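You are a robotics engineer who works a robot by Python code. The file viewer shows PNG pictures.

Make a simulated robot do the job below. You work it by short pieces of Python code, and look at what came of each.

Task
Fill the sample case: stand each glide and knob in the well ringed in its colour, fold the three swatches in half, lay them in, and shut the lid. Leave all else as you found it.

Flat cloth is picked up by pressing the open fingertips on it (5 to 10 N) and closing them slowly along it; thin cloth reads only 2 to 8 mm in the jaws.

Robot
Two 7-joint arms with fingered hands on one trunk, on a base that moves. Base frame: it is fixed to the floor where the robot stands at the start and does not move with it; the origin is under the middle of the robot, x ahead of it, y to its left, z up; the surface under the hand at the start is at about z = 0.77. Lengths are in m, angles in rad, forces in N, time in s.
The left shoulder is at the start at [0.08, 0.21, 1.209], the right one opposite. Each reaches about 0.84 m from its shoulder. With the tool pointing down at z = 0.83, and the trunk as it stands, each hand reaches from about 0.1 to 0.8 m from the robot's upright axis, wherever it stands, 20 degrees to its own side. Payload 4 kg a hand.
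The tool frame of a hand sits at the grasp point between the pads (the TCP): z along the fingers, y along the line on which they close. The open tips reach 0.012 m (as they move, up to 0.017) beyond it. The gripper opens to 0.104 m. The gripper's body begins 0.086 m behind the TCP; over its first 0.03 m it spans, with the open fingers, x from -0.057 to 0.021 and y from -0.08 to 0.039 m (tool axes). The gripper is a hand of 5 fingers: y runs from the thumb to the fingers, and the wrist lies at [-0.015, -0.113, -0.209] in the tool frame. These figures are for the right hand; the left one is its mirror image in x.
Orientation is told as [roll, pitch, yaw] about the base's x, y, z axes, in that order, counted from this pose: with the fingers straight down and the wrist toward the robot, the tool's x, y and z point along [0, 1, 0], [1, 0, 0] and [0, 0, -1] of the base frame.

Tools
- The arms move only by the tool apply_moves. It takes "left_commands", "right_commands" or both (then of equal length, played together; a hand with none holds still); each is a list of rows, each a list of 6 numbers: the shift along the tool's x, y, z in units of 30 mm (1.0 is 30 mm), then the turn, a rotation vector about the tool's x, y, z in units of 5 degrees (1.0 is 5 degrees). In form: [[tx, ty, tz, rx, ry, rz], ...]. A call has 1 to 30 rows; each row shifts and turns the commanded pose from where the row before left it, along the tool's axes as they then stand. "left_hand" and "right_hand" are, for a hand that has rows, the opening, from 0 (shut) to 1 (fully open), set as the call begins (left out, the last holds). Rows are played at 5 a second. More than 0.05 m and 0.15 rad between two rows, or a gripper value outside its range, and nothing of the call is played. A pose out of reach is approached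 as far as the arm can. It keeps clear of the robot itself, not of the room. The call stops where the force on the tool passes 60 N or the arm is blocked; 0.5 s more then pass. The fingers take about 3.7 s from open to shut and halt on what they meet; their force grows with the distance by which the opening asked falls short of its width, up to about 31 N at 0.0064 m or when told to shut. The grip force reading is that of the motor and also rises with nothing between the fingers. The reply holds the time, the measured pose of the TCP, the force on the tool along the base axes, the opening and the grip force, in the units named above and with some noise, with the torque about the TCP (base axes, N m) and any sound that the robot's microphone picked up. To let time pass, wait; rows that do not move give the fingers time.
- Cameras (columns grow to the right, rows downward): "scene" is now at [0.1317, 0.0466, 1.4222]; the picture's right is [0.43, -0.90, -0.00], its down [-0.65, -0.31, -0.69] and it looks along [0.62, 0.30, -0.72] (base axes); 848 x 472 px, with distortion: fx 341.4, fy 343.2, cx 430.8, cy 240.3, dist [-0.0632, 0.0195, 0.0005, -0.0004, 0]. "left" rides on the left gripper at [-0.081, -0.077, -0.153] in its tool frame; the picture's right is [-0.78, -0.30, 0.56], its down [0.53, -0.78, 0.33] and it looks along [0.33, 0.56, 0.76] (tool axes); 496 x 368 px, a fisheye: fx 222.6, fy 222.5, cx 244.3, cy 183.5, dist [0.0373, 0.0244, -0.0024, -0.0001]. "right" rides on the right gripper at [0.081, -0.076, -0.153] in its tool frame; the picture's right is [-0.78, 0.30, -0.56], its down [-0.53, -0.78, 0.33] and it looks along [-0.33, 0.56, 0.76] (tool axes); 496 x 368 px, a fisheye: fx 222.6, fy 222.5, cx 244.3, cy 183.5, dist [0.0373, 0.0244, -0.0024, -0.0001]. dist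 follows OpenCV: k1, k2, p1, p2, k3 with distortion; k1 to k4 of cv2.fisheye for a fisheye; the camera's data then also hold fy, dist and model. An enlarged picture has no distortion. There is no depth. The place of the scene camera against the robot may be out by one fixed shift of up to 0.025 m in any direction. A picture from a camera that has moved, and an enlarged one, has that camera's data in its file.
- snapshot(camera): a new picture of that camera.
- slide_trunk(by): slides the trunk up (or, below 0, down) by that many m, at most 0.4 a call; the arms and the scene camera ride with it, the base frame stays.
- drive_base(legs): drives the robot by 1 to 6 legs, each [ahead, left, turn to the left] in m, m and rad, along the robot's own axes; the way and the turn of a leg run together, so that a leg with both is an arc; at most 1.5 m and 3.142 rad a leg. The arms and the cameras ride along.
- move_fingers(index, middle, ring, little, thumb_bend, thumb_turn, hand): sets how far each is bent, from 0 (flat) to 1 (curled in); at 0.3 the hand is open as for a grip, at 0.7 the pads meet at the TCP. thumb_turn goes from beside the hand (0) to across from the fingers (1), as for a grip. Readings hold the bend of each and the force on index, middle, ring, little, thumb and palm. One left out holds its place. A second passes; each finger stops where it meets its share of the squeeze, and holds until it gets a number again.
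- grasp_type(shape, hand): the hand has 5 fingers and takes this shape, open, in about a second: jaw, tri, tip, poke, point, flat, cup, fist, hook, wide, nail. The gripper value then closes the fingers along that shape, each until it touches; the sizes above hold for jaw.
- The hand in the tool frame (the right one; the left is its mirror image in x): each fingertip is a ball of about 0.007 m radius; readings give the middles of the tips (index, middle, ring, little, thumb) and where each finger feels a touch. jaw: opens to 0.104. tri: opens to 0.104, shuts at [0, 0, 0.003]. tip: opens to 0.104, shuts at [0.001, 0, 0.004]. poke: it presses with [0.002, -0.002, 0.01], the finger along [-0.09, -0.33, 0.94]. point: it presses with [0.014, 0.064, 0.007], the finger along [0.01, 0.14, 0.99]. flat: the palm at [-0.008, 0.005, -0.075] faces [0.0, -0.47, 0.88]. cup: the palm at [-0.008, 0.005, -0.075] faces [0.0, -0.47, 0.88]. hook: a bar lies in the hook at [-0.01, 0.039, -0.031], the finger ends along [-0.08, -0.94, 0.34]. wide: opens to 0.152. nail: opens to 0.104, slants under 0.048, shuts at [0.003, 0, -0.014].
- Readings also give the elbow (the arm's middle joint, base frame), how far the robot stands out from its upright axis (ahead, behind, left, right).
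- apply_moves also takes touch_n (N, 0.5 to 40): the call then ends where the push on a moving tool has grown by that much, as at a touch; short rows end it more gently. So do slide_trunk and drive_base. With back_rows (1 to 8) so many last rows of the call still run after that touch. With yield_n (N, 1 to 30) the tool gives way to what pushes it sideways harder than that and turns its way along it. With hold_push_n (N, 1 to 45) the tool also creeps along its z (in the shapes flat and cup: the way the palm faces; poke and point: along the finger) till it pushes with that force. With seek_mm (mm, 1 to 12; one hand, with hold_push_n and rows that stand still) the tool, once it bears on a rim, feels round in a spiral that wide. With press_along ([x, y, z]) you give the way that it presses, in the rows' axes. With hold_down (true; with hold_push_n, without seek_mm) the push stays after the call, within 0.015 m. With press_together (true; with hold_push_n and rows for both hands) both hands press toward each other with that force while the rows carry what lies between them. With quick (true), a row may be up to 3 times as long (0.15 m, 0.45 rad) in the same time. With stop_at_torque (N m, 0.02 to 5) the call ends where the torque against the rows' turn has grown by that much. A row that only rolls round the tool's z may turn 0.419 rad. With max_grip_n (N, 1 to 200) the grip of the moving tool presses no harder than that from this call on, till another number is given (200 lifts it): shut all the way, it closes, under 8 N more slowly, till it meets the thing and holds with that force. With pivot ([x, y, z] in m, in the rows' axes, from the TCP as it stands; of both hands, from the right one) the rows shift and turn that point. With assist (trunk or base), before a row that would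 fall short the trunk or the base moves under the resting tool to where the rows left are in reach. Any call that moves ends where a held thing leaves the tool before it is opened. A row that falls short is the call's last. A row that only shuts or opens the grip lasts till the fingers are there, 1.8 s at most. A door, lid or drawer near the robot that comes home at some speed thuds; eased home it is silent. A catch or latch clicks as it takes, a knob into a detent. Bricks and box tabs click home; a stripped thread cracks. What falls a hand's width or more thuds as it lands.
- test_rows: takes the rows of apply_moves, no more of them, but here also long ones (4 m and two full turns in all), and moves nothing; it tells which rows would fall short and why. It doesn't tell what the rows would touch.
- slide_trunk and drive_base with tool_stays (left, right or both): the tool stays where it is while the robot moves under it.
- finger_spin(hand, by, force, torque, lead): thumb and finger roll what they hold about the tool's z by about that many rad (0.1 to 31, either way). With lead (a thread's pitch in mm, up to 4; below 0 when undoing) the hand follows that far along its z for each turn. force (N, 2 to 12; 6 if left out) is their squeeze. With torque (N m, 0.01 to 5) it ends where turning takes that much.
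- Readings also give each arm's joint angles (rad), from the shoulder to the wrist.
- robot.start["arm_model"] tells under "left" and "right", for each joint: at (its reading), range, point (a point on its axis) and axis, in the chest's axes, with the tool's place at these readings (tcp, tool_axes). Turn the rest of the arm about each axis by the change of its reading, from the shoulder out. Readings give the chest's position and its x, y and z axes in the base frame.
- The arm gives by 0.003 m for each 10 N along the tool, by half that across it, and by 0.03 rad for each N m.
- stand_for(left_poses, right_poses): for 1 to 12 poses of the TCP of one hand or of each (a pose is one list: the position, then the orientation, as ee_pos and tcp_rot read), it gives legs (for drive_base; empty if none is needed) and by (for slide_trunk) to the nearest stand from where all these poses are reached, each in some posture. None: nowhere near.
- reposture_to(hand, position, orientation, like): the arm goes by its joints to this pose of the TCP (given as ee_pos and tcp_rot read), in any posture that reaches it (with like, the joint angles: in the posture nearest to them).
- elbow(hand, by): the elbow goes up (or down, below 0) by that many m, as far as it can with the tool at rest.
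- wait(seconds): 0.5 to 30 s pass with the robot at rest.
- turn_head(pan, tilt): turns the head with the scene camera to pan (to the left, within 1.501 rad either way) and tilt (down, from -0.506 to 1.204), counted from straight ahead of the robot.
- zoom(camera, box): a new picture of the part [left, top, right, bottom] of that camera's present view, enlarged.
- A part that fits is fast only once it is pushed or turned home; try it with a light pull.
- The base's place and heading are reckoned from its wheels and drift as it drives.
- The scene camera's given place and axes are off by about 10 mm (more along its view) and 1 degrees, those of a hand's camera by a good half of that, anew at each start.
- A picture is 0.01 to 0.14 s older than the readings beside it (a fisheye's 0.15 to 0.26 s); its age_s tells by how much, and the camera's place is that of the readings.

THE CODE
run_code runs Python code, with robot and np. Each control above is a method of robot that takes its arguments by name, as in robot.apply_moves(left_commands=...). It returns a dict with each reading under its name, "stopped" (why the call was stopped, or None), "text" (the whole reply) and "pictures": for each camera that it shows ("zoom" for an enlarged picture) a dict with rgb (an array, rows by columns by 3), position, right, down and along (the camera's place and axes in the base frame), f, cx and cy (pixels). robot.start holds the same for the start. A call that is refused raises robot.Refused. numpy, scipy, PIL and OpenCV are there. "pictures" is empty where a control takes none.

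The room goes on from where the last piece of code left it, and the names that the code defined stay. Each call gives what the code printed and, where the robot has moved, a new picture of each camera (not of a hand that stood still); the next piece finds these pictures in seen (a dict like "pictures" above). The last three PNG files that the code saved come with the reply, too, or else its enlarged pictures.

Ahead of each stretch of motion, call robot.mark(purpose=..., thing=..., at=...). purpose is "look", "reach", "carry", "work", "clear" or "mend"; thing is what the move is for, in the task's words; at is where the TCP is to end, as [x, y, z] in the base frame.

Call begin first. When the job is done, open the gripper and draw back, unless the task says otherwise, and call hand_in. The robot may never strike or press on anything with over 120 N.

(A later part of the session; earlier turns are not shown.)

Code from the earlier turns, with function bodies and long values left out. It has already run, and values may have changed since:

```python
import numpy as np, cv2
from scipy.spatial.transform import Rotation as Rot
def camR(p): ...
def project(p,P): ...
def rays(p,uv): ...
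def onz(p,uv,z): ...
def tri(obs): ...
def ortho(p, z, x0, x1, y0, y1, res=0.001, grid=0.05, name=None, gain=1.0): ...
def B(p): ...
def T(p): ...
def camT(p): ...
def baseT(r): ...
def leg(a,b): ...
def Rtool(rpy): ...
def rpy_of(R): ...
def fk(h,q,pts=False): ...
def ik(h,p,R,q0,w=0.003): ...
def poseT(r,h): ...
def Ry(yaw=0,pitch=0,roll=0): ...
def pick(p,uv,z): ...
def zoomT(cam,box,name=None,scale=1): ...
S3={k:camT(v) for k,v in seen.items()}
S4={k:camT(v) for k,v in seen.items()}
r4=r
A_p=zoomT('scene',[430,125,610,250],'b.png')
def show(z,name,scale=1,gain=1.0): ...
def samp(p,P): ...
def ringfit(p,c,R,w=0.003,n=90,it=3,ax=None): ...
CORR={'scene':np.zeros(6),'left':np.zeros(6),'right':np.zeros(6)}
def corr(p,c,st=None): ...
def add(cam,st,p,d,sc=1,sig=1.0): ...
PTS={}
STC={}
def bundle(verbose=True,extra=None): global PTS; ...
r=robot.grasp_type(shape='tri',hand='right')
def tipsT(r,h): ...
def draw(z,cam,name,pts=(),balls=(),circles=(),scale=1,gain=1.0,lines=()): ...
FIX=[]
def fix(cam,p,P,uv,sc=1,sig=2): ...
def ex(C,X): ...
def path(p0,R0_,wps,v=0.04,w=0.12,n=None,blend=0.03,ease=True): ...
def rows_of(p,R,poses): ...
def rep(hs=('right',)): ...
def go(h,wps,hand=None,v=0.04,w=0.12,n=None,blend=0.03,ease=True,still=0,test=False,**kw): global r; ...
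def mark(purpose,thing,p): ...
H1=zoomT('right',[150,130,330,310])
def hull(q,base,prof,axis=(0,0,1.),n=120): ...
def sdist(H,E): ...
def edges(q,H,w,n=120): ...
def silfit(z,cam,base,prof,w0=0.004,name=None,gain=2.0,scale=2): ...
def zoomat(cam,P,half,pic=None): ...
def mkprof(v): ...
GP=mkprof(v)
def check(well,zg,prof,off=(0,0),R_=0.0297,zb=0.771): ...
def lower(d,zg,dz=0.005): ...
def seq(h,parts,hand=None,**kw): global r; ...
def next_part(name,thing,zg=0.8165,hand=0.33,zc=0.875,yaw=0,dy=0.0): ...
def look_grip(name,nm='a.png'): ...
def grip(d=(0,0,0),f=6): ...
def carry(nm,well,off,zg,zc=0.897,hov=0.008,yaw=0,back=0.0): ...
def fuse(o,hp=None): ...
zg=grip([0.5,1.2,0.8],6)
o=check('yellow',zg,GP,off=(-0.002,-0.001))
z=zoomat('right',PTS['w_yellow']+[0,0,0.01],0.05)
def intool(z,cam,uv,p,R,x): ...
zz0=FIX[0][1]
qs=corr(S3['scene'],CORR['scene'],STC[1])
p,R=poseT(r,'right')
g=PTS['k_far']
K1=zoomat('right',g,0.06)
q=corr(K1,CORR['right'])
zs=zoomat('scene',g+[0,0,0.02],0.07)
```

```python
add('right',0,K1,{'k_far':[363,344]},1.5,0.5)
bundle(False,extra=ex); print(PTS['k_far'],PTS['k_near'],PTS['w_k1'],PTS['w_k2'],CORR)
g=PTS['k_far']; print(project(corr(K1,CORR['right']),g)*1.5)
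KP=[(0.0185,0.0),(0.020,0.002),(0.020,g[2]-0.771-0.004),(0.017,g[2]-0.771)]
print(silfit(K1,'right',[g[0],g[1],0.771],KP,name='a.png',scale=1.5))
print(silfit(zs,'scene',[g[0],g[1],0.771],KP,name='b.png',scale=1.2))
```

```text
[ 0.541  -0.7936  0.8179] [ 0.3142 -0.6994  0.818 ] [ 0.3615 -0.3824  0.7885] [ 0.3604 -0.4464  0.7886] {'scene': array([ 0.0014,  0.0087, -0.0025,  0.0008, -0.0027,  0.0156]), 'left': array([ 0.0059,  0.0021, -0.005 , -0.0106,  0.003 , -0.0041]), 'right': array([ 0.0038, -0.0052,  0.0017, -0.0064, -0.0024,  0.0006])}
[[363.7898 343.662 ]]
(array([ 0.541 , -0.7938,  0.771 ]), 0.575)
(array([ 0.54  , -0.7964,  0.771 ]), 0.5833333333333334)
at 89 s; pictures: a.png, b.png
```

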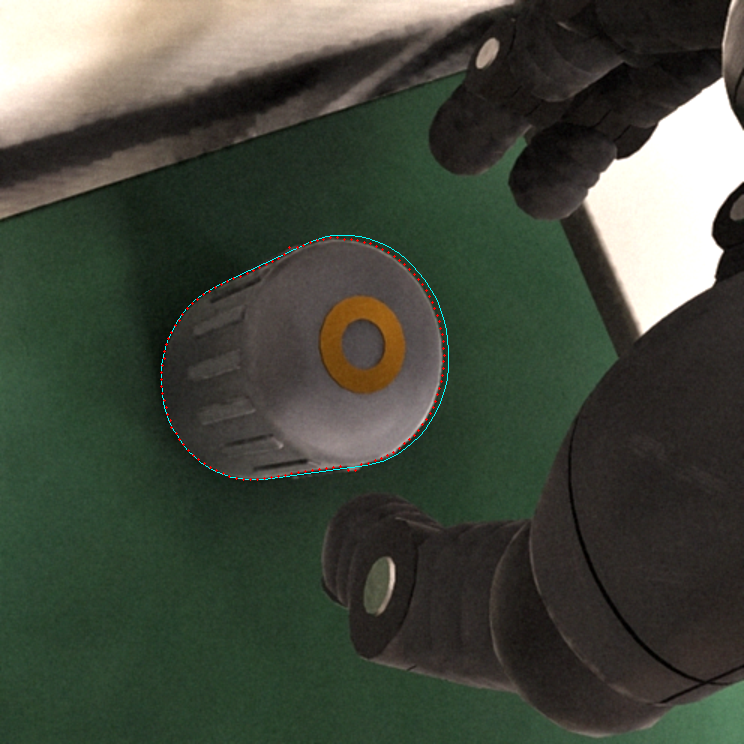

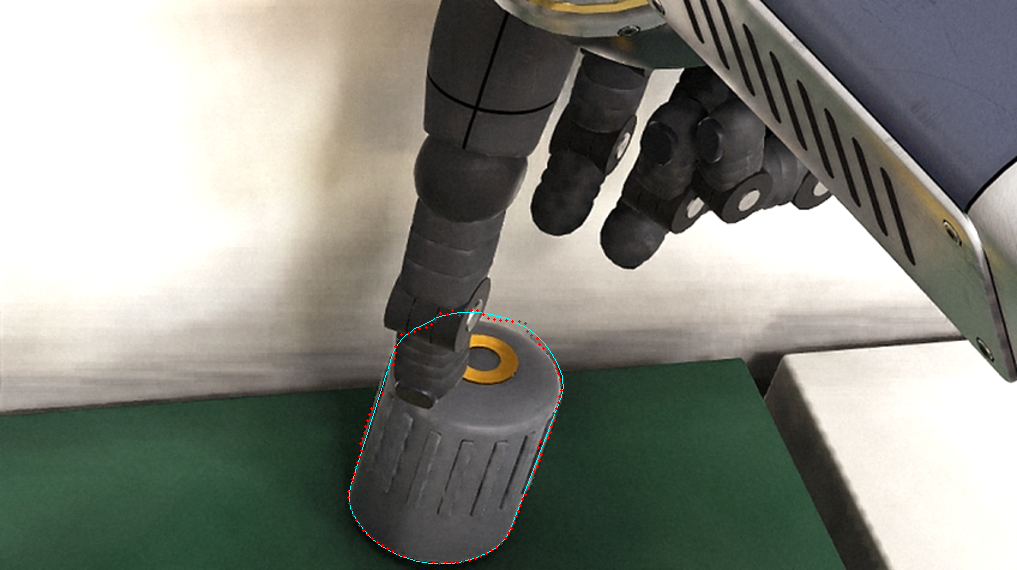

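```python
go('right',[([0.5408,-0.7948,0.83],Ry(-50)),([0.5408,-0.7948,0.811],None)],v=0.014,blend=0.005)
zg=grip([0,0,0],9)
KP=[(0.0185,0.0),(0.0198,0.002),(0.0198,0.041),(0.016,0.046)]
p,R=poseT(r,'right'); K2=zoomat('right',[p[0],p[1],0.80],0.055)
b,fr=silfit(K2,'right',[p[0],p[1],0.771],KP,name='a.png',scale=1.5); print(b,fr,R.T@(b-p))
```

```text
t 90.6 stopped None []
right [ 0.5412 -0.7944  0.811 ] [  0.2   0.1 -50.1] F [-1.5 -1.  -1.6] w 0.054 g 0.1 [0.0, 0.0, 0.0, 0.0, 0.0, 0.1] q [ 0.4   1.18 -1.17  0.67  0.42 -1.22  1.21]
["right joints allow a turn about the tool's z of: [0.524, -1.571]"]
t 92.3 stopped None []
right [ 0.5413 -0.7945  0.8114] [  0.2   0.  -50.1] F [-1.  -1.2 -1.1] w 0.0332 g 9.2 [4.2, 4.0, 0.0, 0.0, 7.4, 0.0] q [ 0.4   1.18 -1.17  0.67  0.42 -1.22  1.21]
["right joints allow a turn about the tool's z of: [0.524, -1.571]"]
[[0.0097, 0.0227, 0.0034], [-0.0088, 0.0235, 0.0045], [-0.0248, -0.0077, -0.0599], [-0.0362, -0.0086, -0.0658], [-0.0005, -0.025, 0.0035]]
[ 0.5401 -0.7951  0.771 ] 0.6416666666666667 [-0.0013 -0.0003  0.0404]
at 92 s; pictures: scene, right, a.png
```

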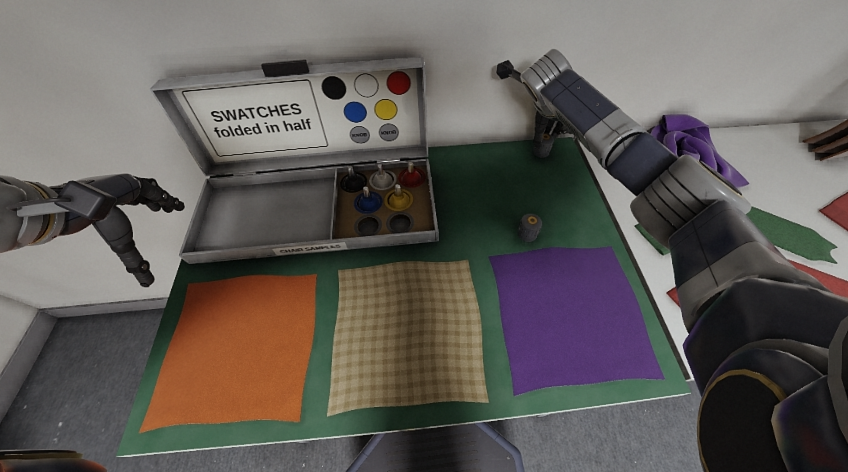

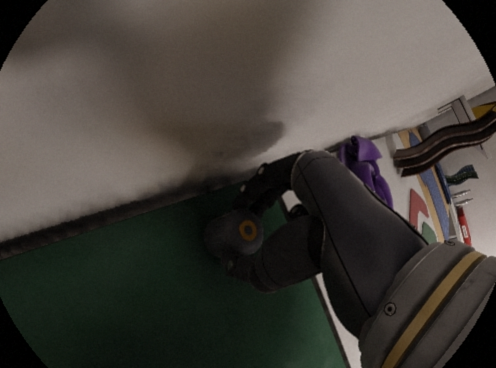

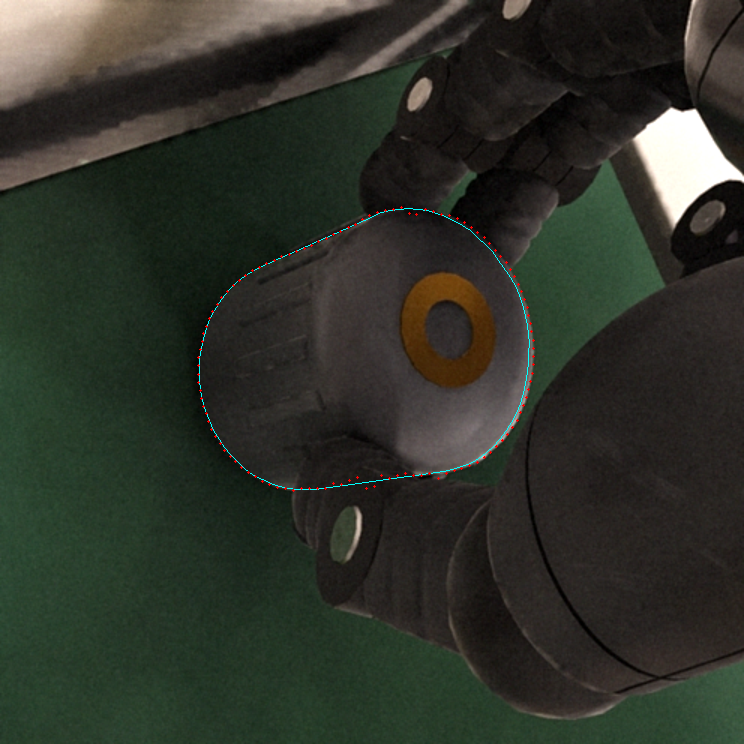

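```python
p,R=poseT(r,'right'); w=PTS['w_k1']; off=Ry(30)@np.array([-0.001,-0.0005,0]); t=np.array([w[0],w[1],0])-off
mark('carry','far knob',t+[0,0,zg+0.006])
go('right',[([p[0]-0.015,p[1],0.88],None),([0.40,-0.60,0.89],Ry(-5)),(t+[0,0,0.885],Ry(30)),(t+[0,0,0.7895+zg-0.77+0.008],None)],v=0.036,blend=0.025,still=1)
o=check('k1',zg,KP,R_=0.0278); d=fuse(o)
```

```text
t 97.0 stopped None []
right [ 0.3609 -0.3808  0.8377] [-0.1 -0.1 29.9] F [ 0.9 -2.7 -0.6] w 0.0329 g 8.9 [4.0, 4.0, 0.0, 0.1, 7.8, 0.2] q [ 0.18  1.07 -1.38  1.44  0.62 -1.17  0.73]
["right joints allow a turn about the tool's z of: [2.094, -1.92]"]
right part [ 0.3638 -0.3826  0.7973] 0.88 ring [ 0.3621 -0.3825  0.7885] 0.0276 0.67 ring-part mm [-1.7  0.1] off [ 2.9 -1.9]
scene part [ 0.3609 -0.3823  0.7973] 0.62 ring [ 0.3614 -0.3822  0.7885] 0.0279 0.68 ring-part mm [0.5 0.1] off [-0.1 -1.6]
dz -1.3 d [-1.2  0.2]
at 97 s; pictures: scene, right, a.png, b.png
```

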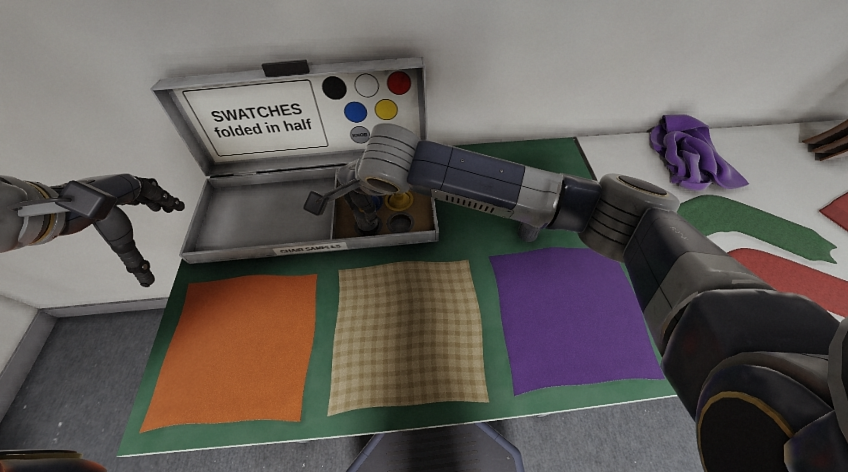

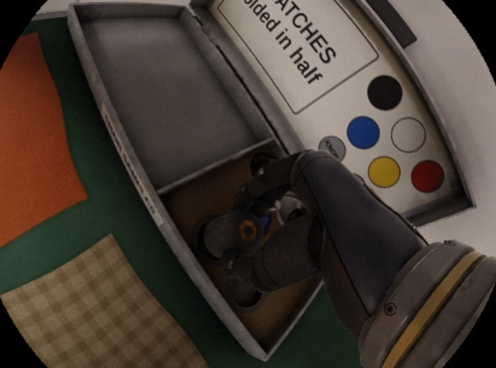

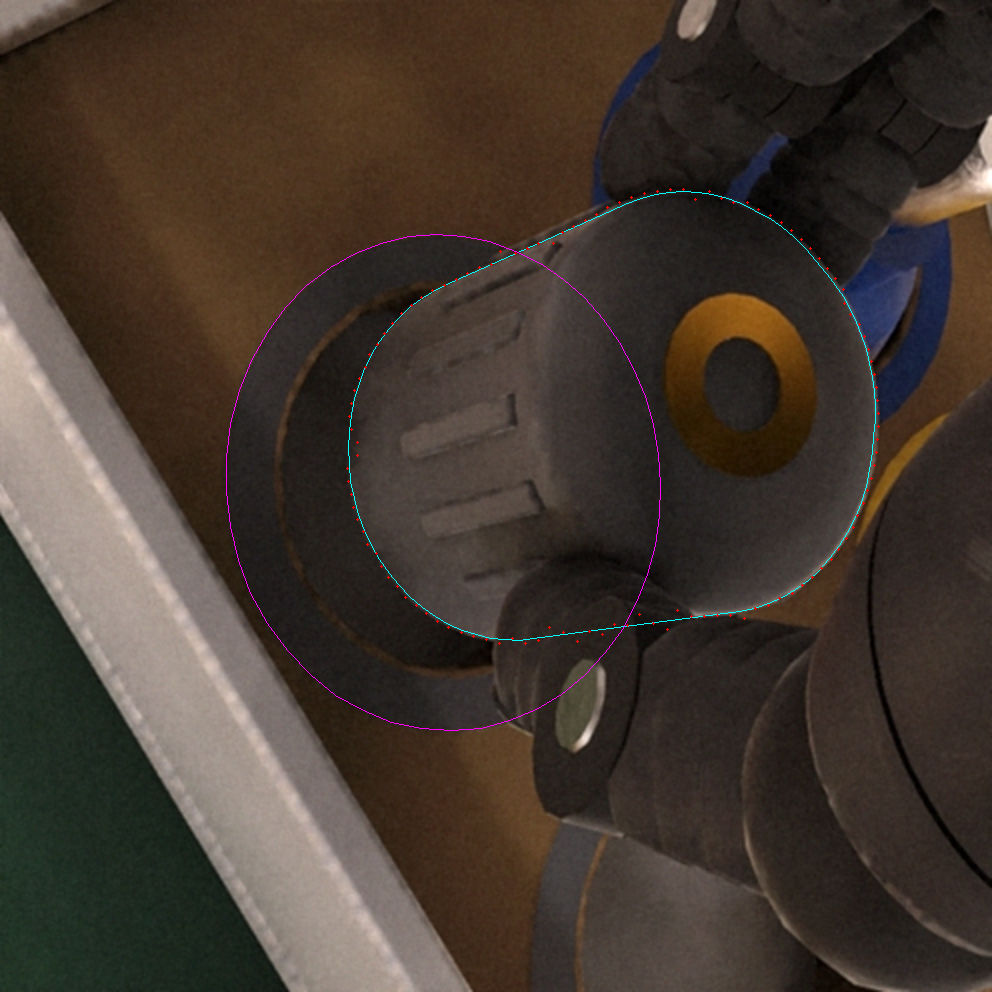

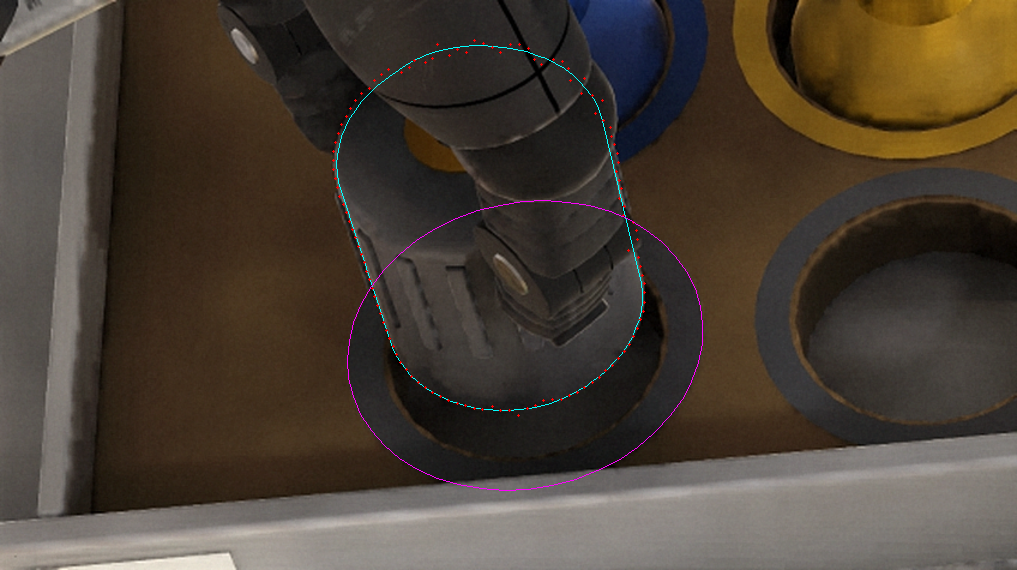

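```python
lower([-0.8,0.1],zg,0.0055)
z=zoomat('right',PTS['w_k1']+[0,0,0.01],0.05); show(z,'a.png',1.3,2.0)
z=zoomat('scene',PTS['w_k1']+[0,0,0.01],0.05); show(z,'b.png',1,1.8)
```

```text
t 98.5 stopped None []
right [ 0.3603 -0.3806  0.8172] [ 0.  -0.2 29.9] F [ 1.1 -2.4  1.4] w 0.0318 g 9.2 [3.5, 4.0, 0.0, 0.0, 7.7, 0.1] q [ 0.18  1.04 -1.42  1.42  0.6  -1.12  0.75]
["right joints allow a turn about the tool's z of: [2.094, -1.92]"]
at 98 s; pictures: scene, right, a.png, b.png
```

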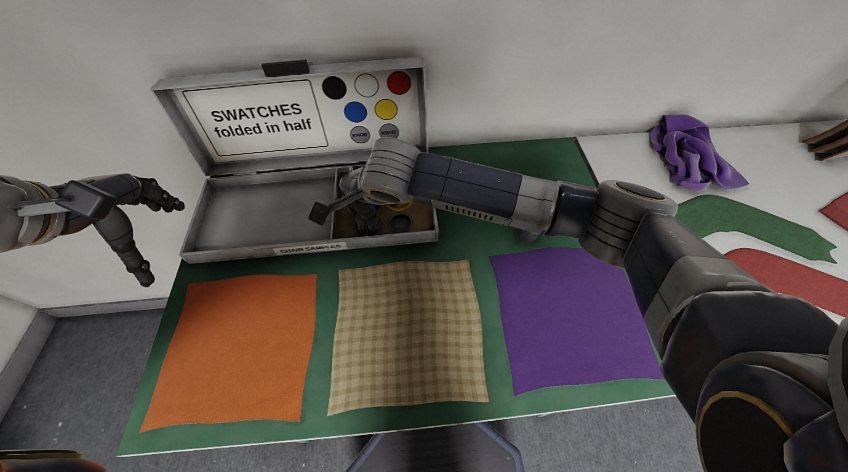

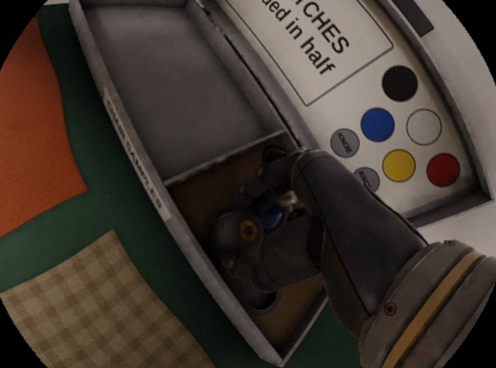

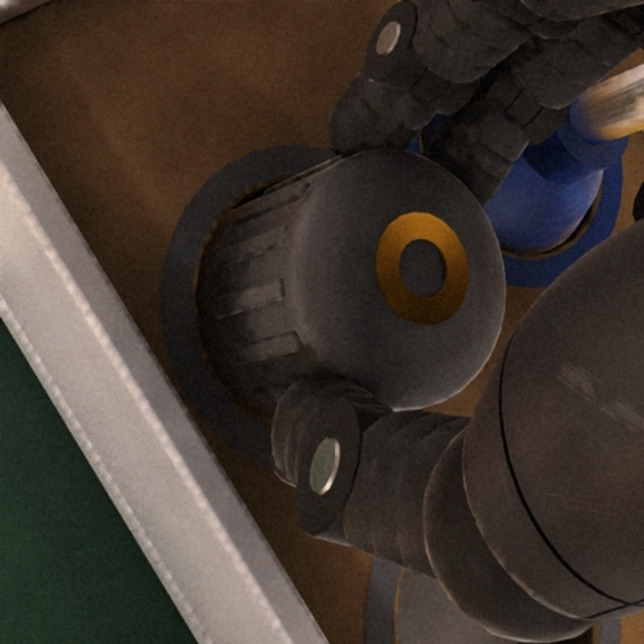

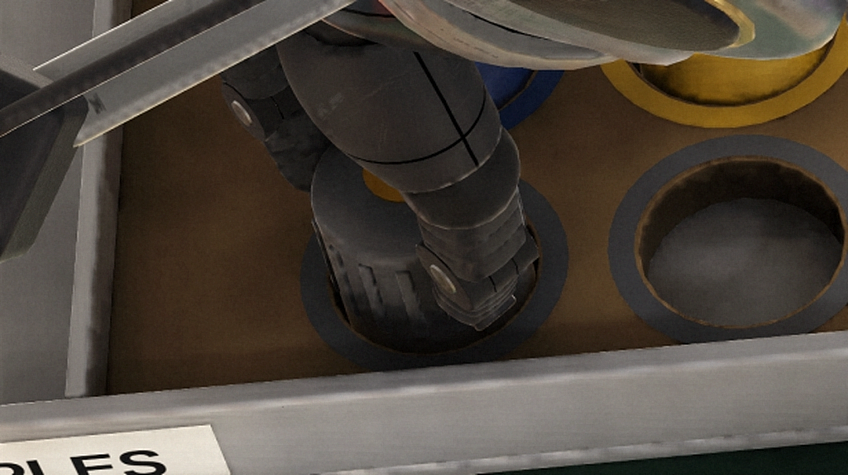

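```python
next_part('k_near','near knob',zg=0.8115,hand=0.52,yaw=25,dy=-0.0005)
p,R=poseT(r,'right'); K2=zoomat('right',[p[0],p[1],0.80],0.055)
b,fr=silfit(K2,'right',[p[0],p[1],0.771],KP,name='a.png',scale=1.5); print(b,fr,b-p)
zoomT('scene',[315,150,465,250],'b.png');
```

```text
t 104.2 stopped None []
right [ 0.3153 -0.6992  0.8109] [-0.1  0.  25.3] F [ 0.  -1.3 -2.9] w 0.0543 g 0.0 [0.0, 0.0, 0.0, 0.0, 0.0, 0.1] q [ 1.32  0.92 -1.6   1.81  0.92 -1.04  0.02]
["right joints allow a turn about the tool's z of: [1.571, -3.142]"]
[ 0.3154 -0.6978  0.771 ] 0.8666666666666667 [ 0.0001  0.0015 -0.0399]
at 104 s; pictures: scene, right, a.png, b.png
```

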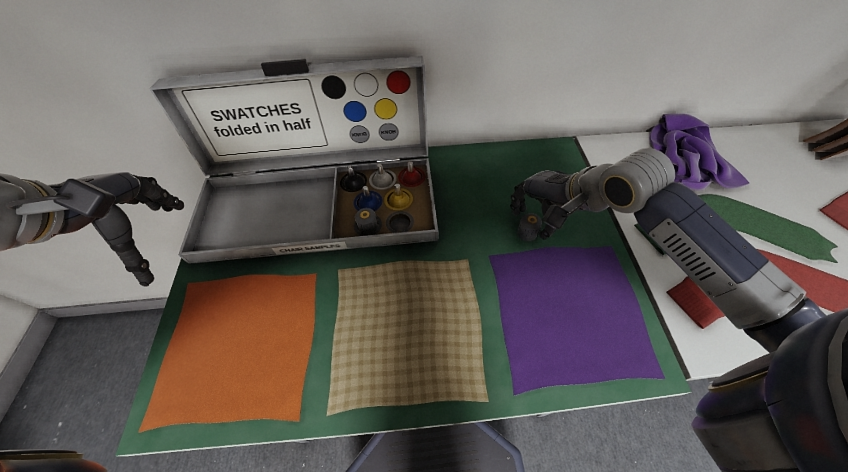

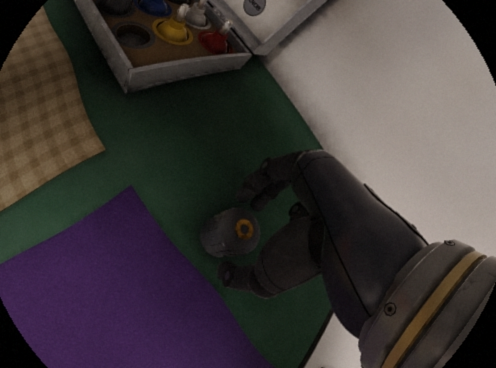

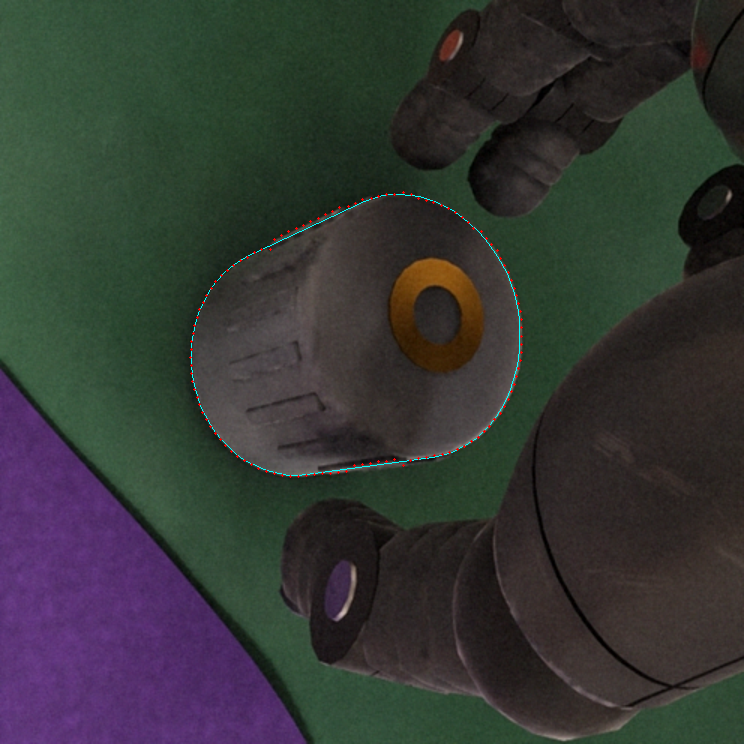

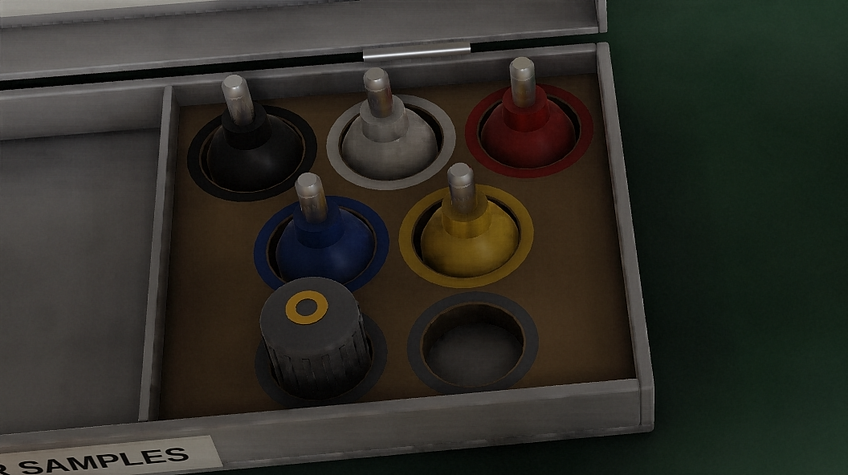

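```python
zg=grip([0,0,0],9)
assert r['right_grip_force']>3
carry('near knob','k2',[0.001,-0.001],zg,zc=0.87,yaw=30)
o=check('k2',zg,KP,R_=0.0278); d=fuse(o)
```

```text
t 105.9 stopped None []
right [ 0.3152 -0.699   0.8113] [-0.1  0.  25.3] F [-0.4 -1.1 -2.8] w 0.0337 g 6.1 [3.5, 1.9, 0.0, 0.1, 5.7, 0.0] q [ 1.32  0.92 -1.6   1.81  0.92 -1.04  0.02]
["right joints allow a turn about the tool's z of: [1.571, -3.142]"]
[[0.0087, 0.0225, 0.0035], [-0.0092, 0.0221, 0.0039], [-0.0253, -0.0075, -0.0591], [-0.0358, -0.0078, -0.066], [0.0009, -0.0253, 0.0032]]
t 109.2 stopped None []
right [ 0.3606 -0.4449  0.8379] [ 0.   0.  29.6] F [-1.3 -1.4 -4.3] w 0.0332 g 6.4 [4.1, 2.2, 0.0, 0.0, 6.2, 0.0] q [ 0.39  1.03 -1.41  1.57  0.66 -1.17  0.63]
["right joints allow a turn about the tool's z of: [2.618, -2.269]"]
right part [ 0.3612 -0.4448  0.7976] 0.6 ring [ 0.3617 -0.4466  0.7886] 0.0278 0.68 ring-part mm [ 0.5 -1.9] off [0.6 0.1]
scene part [ 0.3594 -0.4447  0.7976] 0.43 ring [ 0.3604 -0.4464  0.7886] 0.028 0.71 ring-part mm [ 1.  -1.7] off [-1.2  0.2]
dz -0.5 d [ 0.5 -1.7]
at 109 s; pictures: scene, right, a.png, b.png
```

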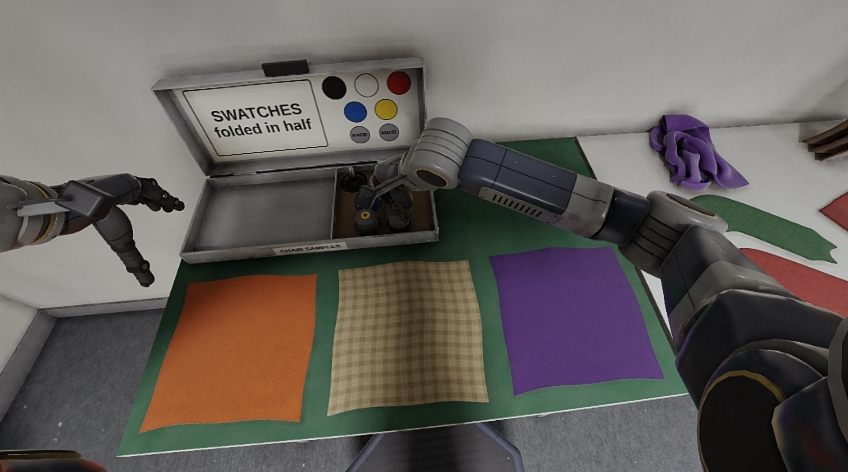

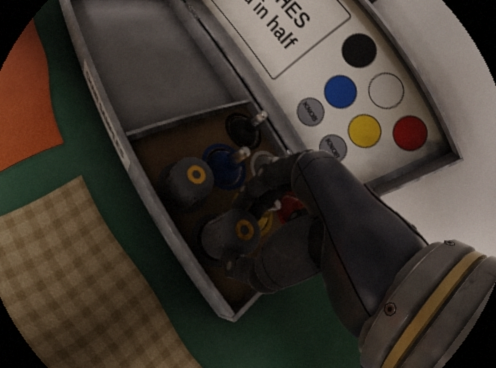

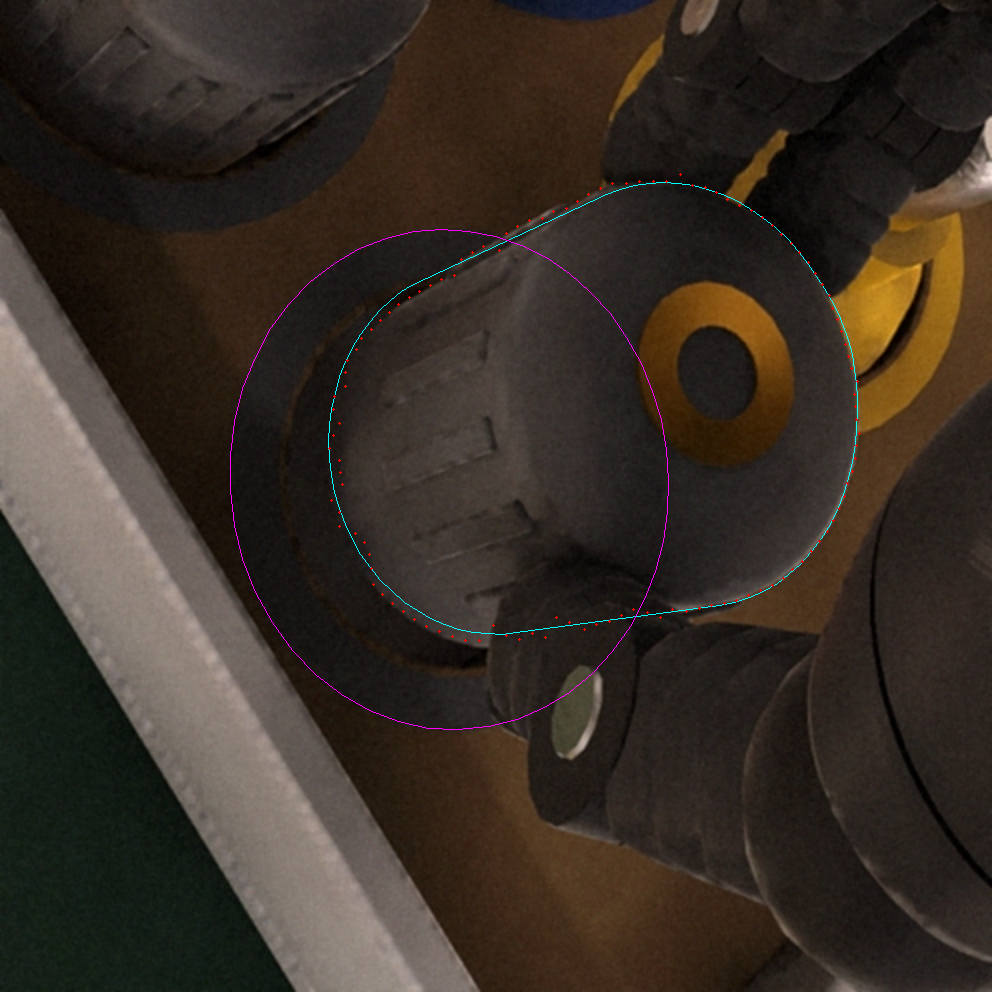

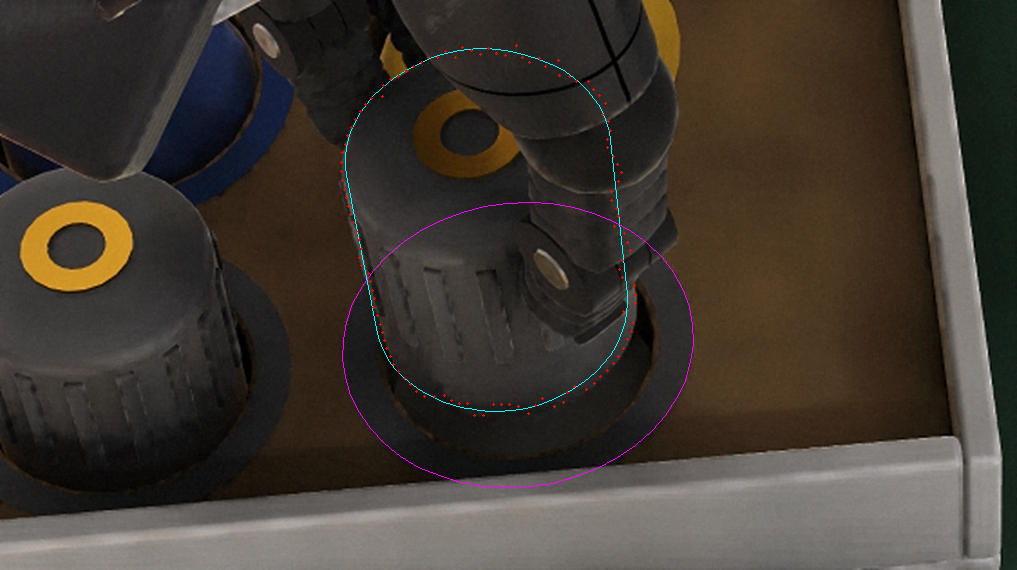

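```python
lower([0.6,-0.6],zg,0.0055)
z=zoomat('scene',PTS['w_k2']+[0,0,0.01],0.05); show(z,'b.png',1,1.8)
SW=camT(robot.snapshot(camera='scene')['pictures']['scene'])
ortho(corr(S4['scene'],CORR['scene']),0.771,-0.03,0.62,-0.95,0.05,res=0.001,name='a.png')
```

```text
t 110.4 stopped None []
right [ 0.3619 -0.4463  0.818 ] [ 0.   0.  29.6] F [-2.4 -1.3 -3.1] w 0.0322 g 6.1 [3.8, 2.1, 0.1, 0.0, 5.7, 0.0] q [ 0.4   1.   -1.45  1.55  0.63 -1.12  0.63]
["right joints allow a turn about the tool's z of: [2.618, -2.269]"]
at 110 s; pictures: scene, right, b.png, a.png
```

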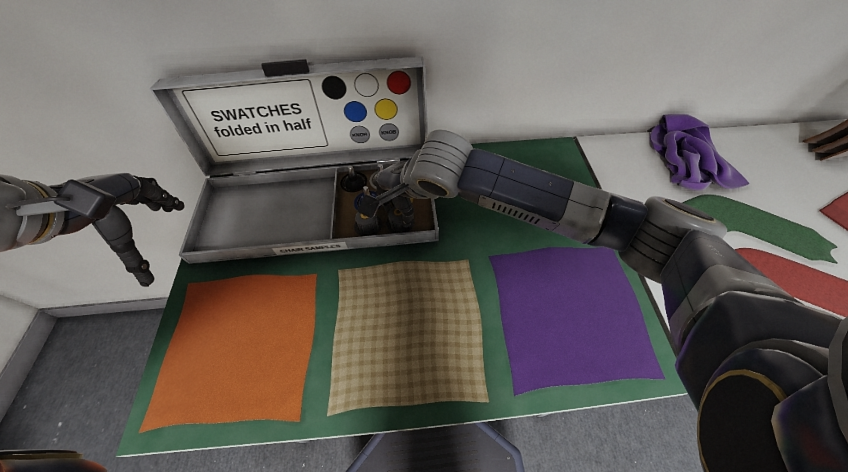

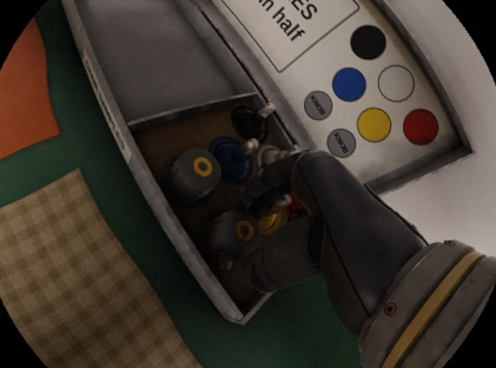

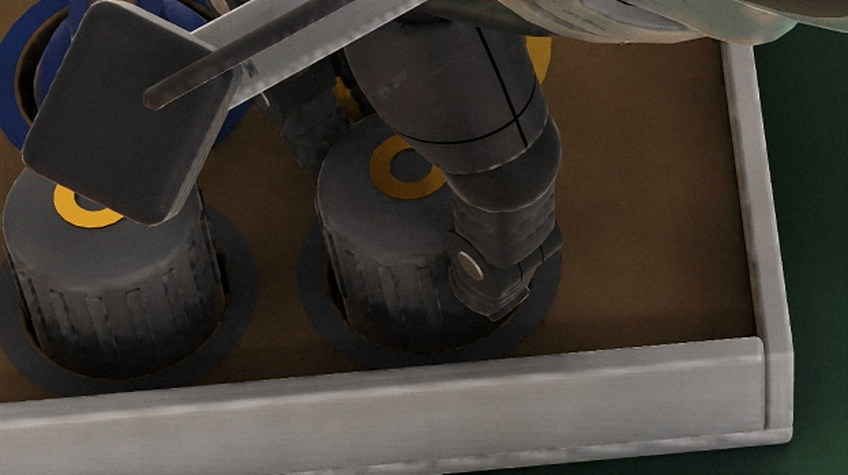

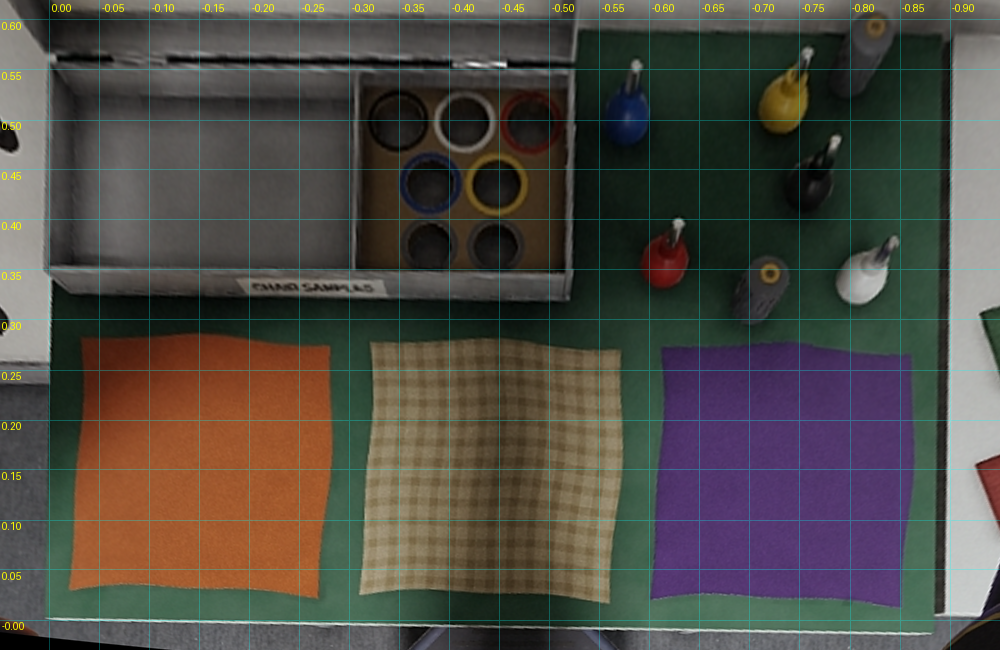

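```python
qs=corr(S4['scene'],CORR['scene'])
OI=np.array(ortho(qs,0.771,-0.03,0.33,-0.93,0.03,res=0.0005,grid=0))
def tomask(OI):
    hsv=cv2.cvtColor(cv2.GaussianBlur(OI,(0,0),1.5),cv2.COLOR_RGB2HSV); H=hsv[...,0].astype(int); S=hsv[...,1]
    return {'orange':(H<14)&(S>130),'plaid':(H>=14)&(H<30)&(S>45),'purple':(H>122)&(H<150)&(S>60)}
SWM={}
for k,m in tomask(OI).items():
    m=cv2.morphologyEx(m.astype(np.uint8),cv2.MORPH_CLOSE,np.ones((9,9))); n,l,st,_=cv2.connectedComponentsWithStats(m); m=l==1+st[1:,4].argmax()
    X=0.33-np.arange(m.shape[0])*0.0005; Y=0.03-np.arange(m.shape[1])*0.0005; i,j=np.nonzero(m); cx,cy=X[i].mean(),Y[j].mean()
    print(k,round(cx,4),round(cy,4),'area',m.sum()*0.0005**2); SWM[k]=(cx,cy)
    for dy in (0.11,0.085,0,-0.085,-0.11):
        jj=int((0.03-cy-dy)/0.0005); xs=X[m[:,jj]]; print('   y',round(cy+dy,3),xs.min().round(4),xs.max().round(4),'mid',((xs.min()+xs.max())/2).round(4))
    ys=Y[m[int((0.33-cx)/0.0005)]]; print('   edges at the middle',ys.max().round(4),ys.min().round(4))
print('case top corners',onz(qs,[[181,255],[207,179],[336,169],[331,237]],0.802))
ql=np.array(r['left_joint angles']); qr=np.array(r['right_joint angles'])
for stand in ([-0.16,-0.45,1.155],[-0.22,-0.30,1.155],[-0.22,-0.30,1.22],[-0.22,-0.58,1.22]):
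  print(stand)
  for nm,c in [('plaid',(0.15,-0.44,0.778)),('plaid up',(0.15,-0.44,0.93)),('purple',(0.147,-0.735,0.778)),('orange',(0.157,-0.15,0.778)),('lay',(0.48,-0.168,0.91)),('lay2',(0.38,-0.168,0.80))]:
    out=nm
    for h,sg in (('left',1),('right',-1)):
        q,e=ik(h,np.array(c)+[0,sg*0.09,0]-stand,Ry(-sg*8,0,-sg*5),ql); out+=' | %s %.3f'%(q.round(2),e)
    print(out)
```

```text
orange 0.1575 -0.152 area 0.061815999999999996
   y -0.042 0.035 0.2825 mid 0.1588
   y -0.067 0.0375 0.282 mid 0.1598
   y -0.152 0.0335 0.2875 mid 0.1605
   y -0.237 0.0285 0.2755 mid 0.152
   y -0.262 0.0245 0.274 mid 0.1493
   edges at the middle -0.0275 -0.28
plaid 0.1521 -0.4426 area 0.0621165
   y -0.333 0.0305 0.2775 mid 0.154
   y -0.358 0.032 0.2775 mid 0.1548
   y -0.443 0.0275 0.2815 mid 0.1545
   y -0.528 0.0225 0.2705 mid 0.1465
   y -0.553 0.0185 0.27 mid 0.1443
   edges at the middle -0.3175 -0.571
purple 0.1472 -0.7335 area 0.062334999999999995
   y -0.624 0.025 0.273 mid 0.149
   y -0.649 0.027 0.273 mid 0.15
   y -0.734 0.023 0.2775 mid 0.1503
   y -0.819 0.0185 0.2655 mid 0.142
   y -0.844 0.014 0.265 mid 0.1395
   edges at the middle -0.608 -0.8625
case top corners [[ 0.3278 -0.0238  0.802 ]
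 [ 0.5233 -0.0267  0.802 ]
 [ 0.5135 -0.3153  0.802 ]
 [ 0.3335 -0.3125  0.802 ]]
[-0.16, -0.45, 1.155]
plaid | [ 1.45  0.74 -2.42  2.26 -0.05 -1.25  1.11] 0.000 | [ 1.33  0.7  -2.38  2.24 -0.08 -1.32  1.16] 0.000
plaid up | [ 0.82  0.83 -1.47  2.53  0.49 -1.91  1.1 ] 0.000 | [ 0.68  0.84 -1.45  2.5   0.46 -1.96  1.18] 0.000
purple | [-0.41  0.83 -1.41  1.49  0.17 -1.62  1.67] 0.000 | [ 1.8  -0.02 -0.73  1.96  0.62 -1.73 -1.  ] 0.000
orange | [ 1.86  0.06 -0.84  1.91  0.67 -1.69 -0.95] 0.000 | [-0.45  0.87 -1.39  1.42  0.21 -1.58  1.67] 0.000
lay | [ 0.87  1.21 -1.05  1.03  1.15 -1.16 -0.14] 0.000 | [-0.45  1.43 -1.24  0.44  0.8  -1.06  0.86] 0.000
lay2 | [ 1.23  0.87 -1.24  1.37  1.01 -1.06 -0.17] 0.000 | [-0.33  1.12 -1.29  0.9   0.49 -1.14  1.23] 0.000
[-0.22, -0.3, 1.155]
plaid | [ 0.36  0.55 -1.59  1.85 -0.01 -1.5   1.22] 0.000 | [ 1.85  0.81 -2.09  2.11  0.54 -0.98  0.38] 0.000
plaid up | [ 0.11  1.05 -1.3   2.03  0.5  -1.88  1.38] 0.000 | [ 1.48  0.88 -1.35  2.33  0.91 -1.56  0.46] 0.000
purple | [-0.93  1.19 -1.35  0.57  0.52 -1.21  1.58] 0.000 | [ 1.78  0.76 -1.16  1.36  1.21 -1.3  -0.81] 0.000
orange | [ 1.84  0.8  -2.05  2.08  0.58 -0.98  0.33] 0.000 | [ 0.29  0.59 -1.55  1.81  0.02 -1.49  1.25] 0.000
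lay | [ 0.52  1.27 -1.11  0.92  1.03 -1.08  0.17] 0.000 | [-0.07  1.37 -1.19  0.66  0.86 -1.05  0.63] 0.000
lay2 | [ 0.83  0.92 -1.28  1.34  0.78 -1.01  0.29] 0.000 | [ 0.11  1.02 -1.28  1.13  0.51 -1.08  0.93] 0.000
[-0.22, -0.3, 1.22]
plaid | [ 0.49  0.38 -1.67  1.7  -0.16 -1.29  1.17] 0.000 | [ 1.86  0.8  -2.25  1.93  0.43 -0.77  0.43] 0.000
plaid up | [ 0.2   0.82 -1.43  1.99  0.26 -1.74  1.31] 0.000 | [ 1.7   0.8  -1.72  2.28  0.72 -1.32  0.37] 0.000
purple | [-1.06  1.13 -1.39  0.3   0.57 -1.01  1.6 ] 0.001 | [ 1.76  0.68 -1.19  1.21  1.19 -1.18 -0.95] 0.000
orange | [ 1.86  0.79 -2.2   1.91  0.49 -0.77  0.36] 0.000 | [ 0.38  0.44 -1.62  1.66 -0.12 -1.29  1.22] 0.000
lay | [ 0.51  1.17 -1.14  0.86  1.   -0.96  0.13] 0.000 | [-0.1   1.27 -1.21  0.58  0.82 -0.92  0.64] 0.000
lay2 | [ 0.81  0.82 -1.32  1.21  0.73 -0.86  0.24] 0.000 | [ 0.07  0.93 -1.29  0.99  0.44 -0.92  0.95] 0.000
[-0.22, -0.58, 1.22]
plaid | [ 1.86  0.8  -2.25  1.94  0.43 -0.77  0.43] 0.000 | [ 0.49  0.38 -1.68  1.7  -0.16 -1.29  1.17] 0.000
plaid up | [ 1.7   0.8  -1.72  2.28  0.72 -1.32  0.38] 0.000 | [ 0.2   0.82 -1.43  1.99  0.26 -1.74  1.31] 0.000
purple | [ 0.36  0.43 -1.63  1.67 -0.14 -1.31  1.25] 0.000 | [ 1.86  0.85 -2.24  1.93  0.48 -0.72  0.41] 0.000
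orange | [ 1.74  0.69 -1.19  1.22  1.19 -1.16 -0.92] 0.000 | [-1.03  1.12 -1.39  0.33  0.55 -1.01  1.59] 0.001
lay | [ 0.59  1.38 -0.82  0.04  1.36 -0.94 -0.88] 0.019 | [-0.72  1.36 -1.32  0.04  0.82 -0.58  0.95] 0.089
lay2 | [ 0.87  1.05 -0.91  0.43  1.33 -0.93 -0.88] 0.000 | [-0.82  1.2  -1.38  0.04  0.75 -0.58  1.16] 0.058
at 110 s; pictures: none, as the robot has not moved
```

```python
def plan2(parts):
    out={}; cur={h:poseT(r,h) for h in('left','right')}; poses={'left':[],'right':[]}
    for x in parts:
        if isinstance(x,int):
            for h in cur: poses[h]+=[cur[h]]*x
            continue
        kw={k:v for k,v in x.items() if k not in('left','right')}
        if 'n' not in kw: kw['n']=max(len(path(*cur[h],x[h],**kw)) for h in cur if h in x)
        for h in cur:
            poses[h]+=path(*cur[h],x[h],**kw) if h in x else [cur[h]]*kw['n']; cur[h]=poses[h][-1]
    return {h+'_commands':rows_of(*poseT(r,h),poses[h]) for h in cur}
def go2(parts,hand=None,test=False,**kw):
    global r
    a=plan2(parts)
    if test: print(len(a['left_commands']),robot.test_rows(**a)['text']); return
    if hand is not None: a['left_hand']=a['right_hand']=float(hand)
    r=robot.apply_moves(**a,**kw); rep(('left','right')); return r
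def pair(c,ang=0.0,half=0.095,pitch=0.0,roll=7.0,yaw=2.0):
    Rz=Rot.from_euler('z',ang,degrees=True).as_matrix(); Rp=Rot.from_euler('y',pitch,degrees=True).as_matrix(); o={}
    for h,sg in(('left',1),('right',-1)): o[h]=(np.array(c,float)+Rz@[0,sg*half,0],Rz@Rp@Ry(-sg*yaw,0,-sg*roll))
    return o
def both(ws,**kw): return dict(left=[w['left'] for w in ws],right=[w['right'] for w in ws],**kw)
cP=np.array([0.152,-0.4435]); aP=-2.4
h0=pair([*cP,0.86],aP); h1=pair([*cP,0.795],aP); p,R=poseT(r,'right')
app=[3,dict(right=[([p[0],p[1],0.868],None),h0['right'],h1['right']],left=[h0['left'],h1['left']],v=0.035),1]
go2(app,test=True)
go2([dict(right=[([p[0],p[1],0.868],None),h1['right']],left=[h1['left']],n=4,ease=False,blend=0),both([pair([*cP,0.94],aP)],n=2),both([pair([0.3,-0.3,0.94],-1)],n=3),both([pair([0.47,-0.171,0.92],-1,pitch=-10)],n=3),both([pair([0.38,-0.171,0.80],-1,pitch=-15)],n=3)],test=True)
```

```text
18 every row is in reach
left fingertips at the last pose, as now bent (base frame): [[0.703, -0.186, 0.792], [0.689, -0.176, 0.789], [0.676, -0.167, 0.791], [0.659, -0.16, 0.808], [0.637, -0.283, 0.793]]
right fingertips at the last pose, as now bent (base frame): [[0.835, -0.301, 0.791], [0.851, -0.31, 0.79], [0.861, -0.345, 0.857], [0.871, -0.351, 0.859], [0.821, -0.348, 0.791]]
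15 left hand would fall short: row 6, 7 (row 6: the arm would meet the robot's body; short by 0.049 m and 0.0 rad; another posture of the arm reaches the last pose; with assist the robot looks for a place from which the rows are in reach)
right hand would fall short: row 6 (row 6: the arm would meet the robot's body; short by 0.012 m and 0.0 rad; another posture of the arm reaches the last pose; with assist the robot looks for a place from which the rows are in reach)
left fingertips at the last pose, as now bent (base frame): [[0.56, 0.138, 0.813], [0.546, 0.148, 0.81], [0.532, 0.157, 0.812], [0.513, 0.159, 0.828], [0.498, 0.043, 0.783]]
right fingertips at the last pose, as now bent (base frame): [[0.695, 0.027, 0.802], [0.711, 0.019, 0.801], [0.714, -0.03, 0.859], [0.724, -0.037, 0.861], [0.683, -0.019, 0.79]]
at 110 s; pictures: scene
```

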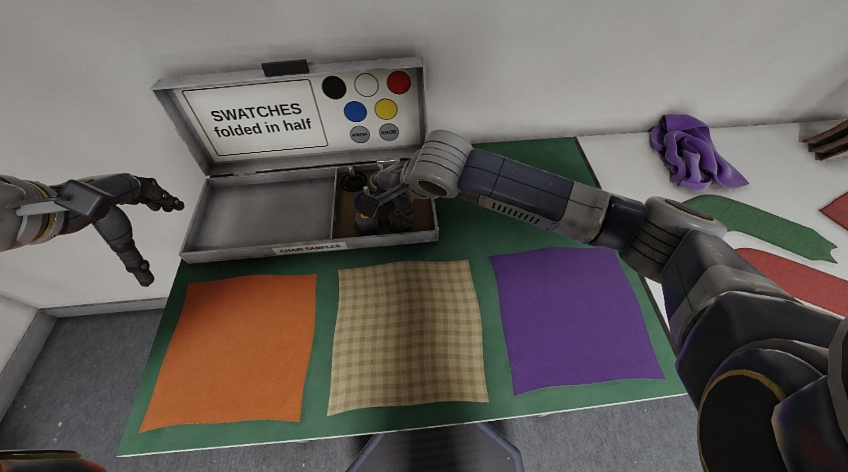

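```python
def tst(parts):
    t=robot.test_rows(**plan2(parts))['text']; print([l[:150] for l in t.split('\n') if 'fingertips' not in l])
pre=lambda w:dict(right=[([p[0],p[1],0.868],None),w['right']],left=[w['left']],n=4,ease=False,blend=0)
for dx in (0,0.03):
    print('plaid',dx); tst([pre(pair([*cP,0.785],aP))]+[both([pair([cP[0]+dx*k/6,cP[1],0.785+0.025*k],aP)],n=1) for k in range(1,7)])
for nm,c in (('purple',[0.147,-0.735]),('orange',[0.1575,-0.153])):
    print(nm); tst([pre(pair([*c,0.785],aP))]+[both([pair([c[0],c[1],0.785+0.025*k],aP)],n=1) for k in range(1,7)])
print('pitch'); tst([pre(pair([*cP,0.785],aP))]+[both([pair([cP[0],cP[1],0.785+0.025*k],aP,pitch=2*k)],n=1) for k in range(1,7)])
```

```text
plaid 0
["left hand would fall short: row 9, 10 (row 9: the arm would meet the robot's body; short by 0.02 m and 0.0 rad; the last pose is in reach with the tru", "right hand would fall short: row 10 (row 10: the arm would meet the robot's body; short by 0.008 m and 0.0 rad; the last pose is in reach with the tru"]
plaid 0.03
['every row is in reach']
purple
['every row is in reach']
orange
['every row is in reach']
pitch
['every row is in reach']
at 110 s; pictures: scene
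```

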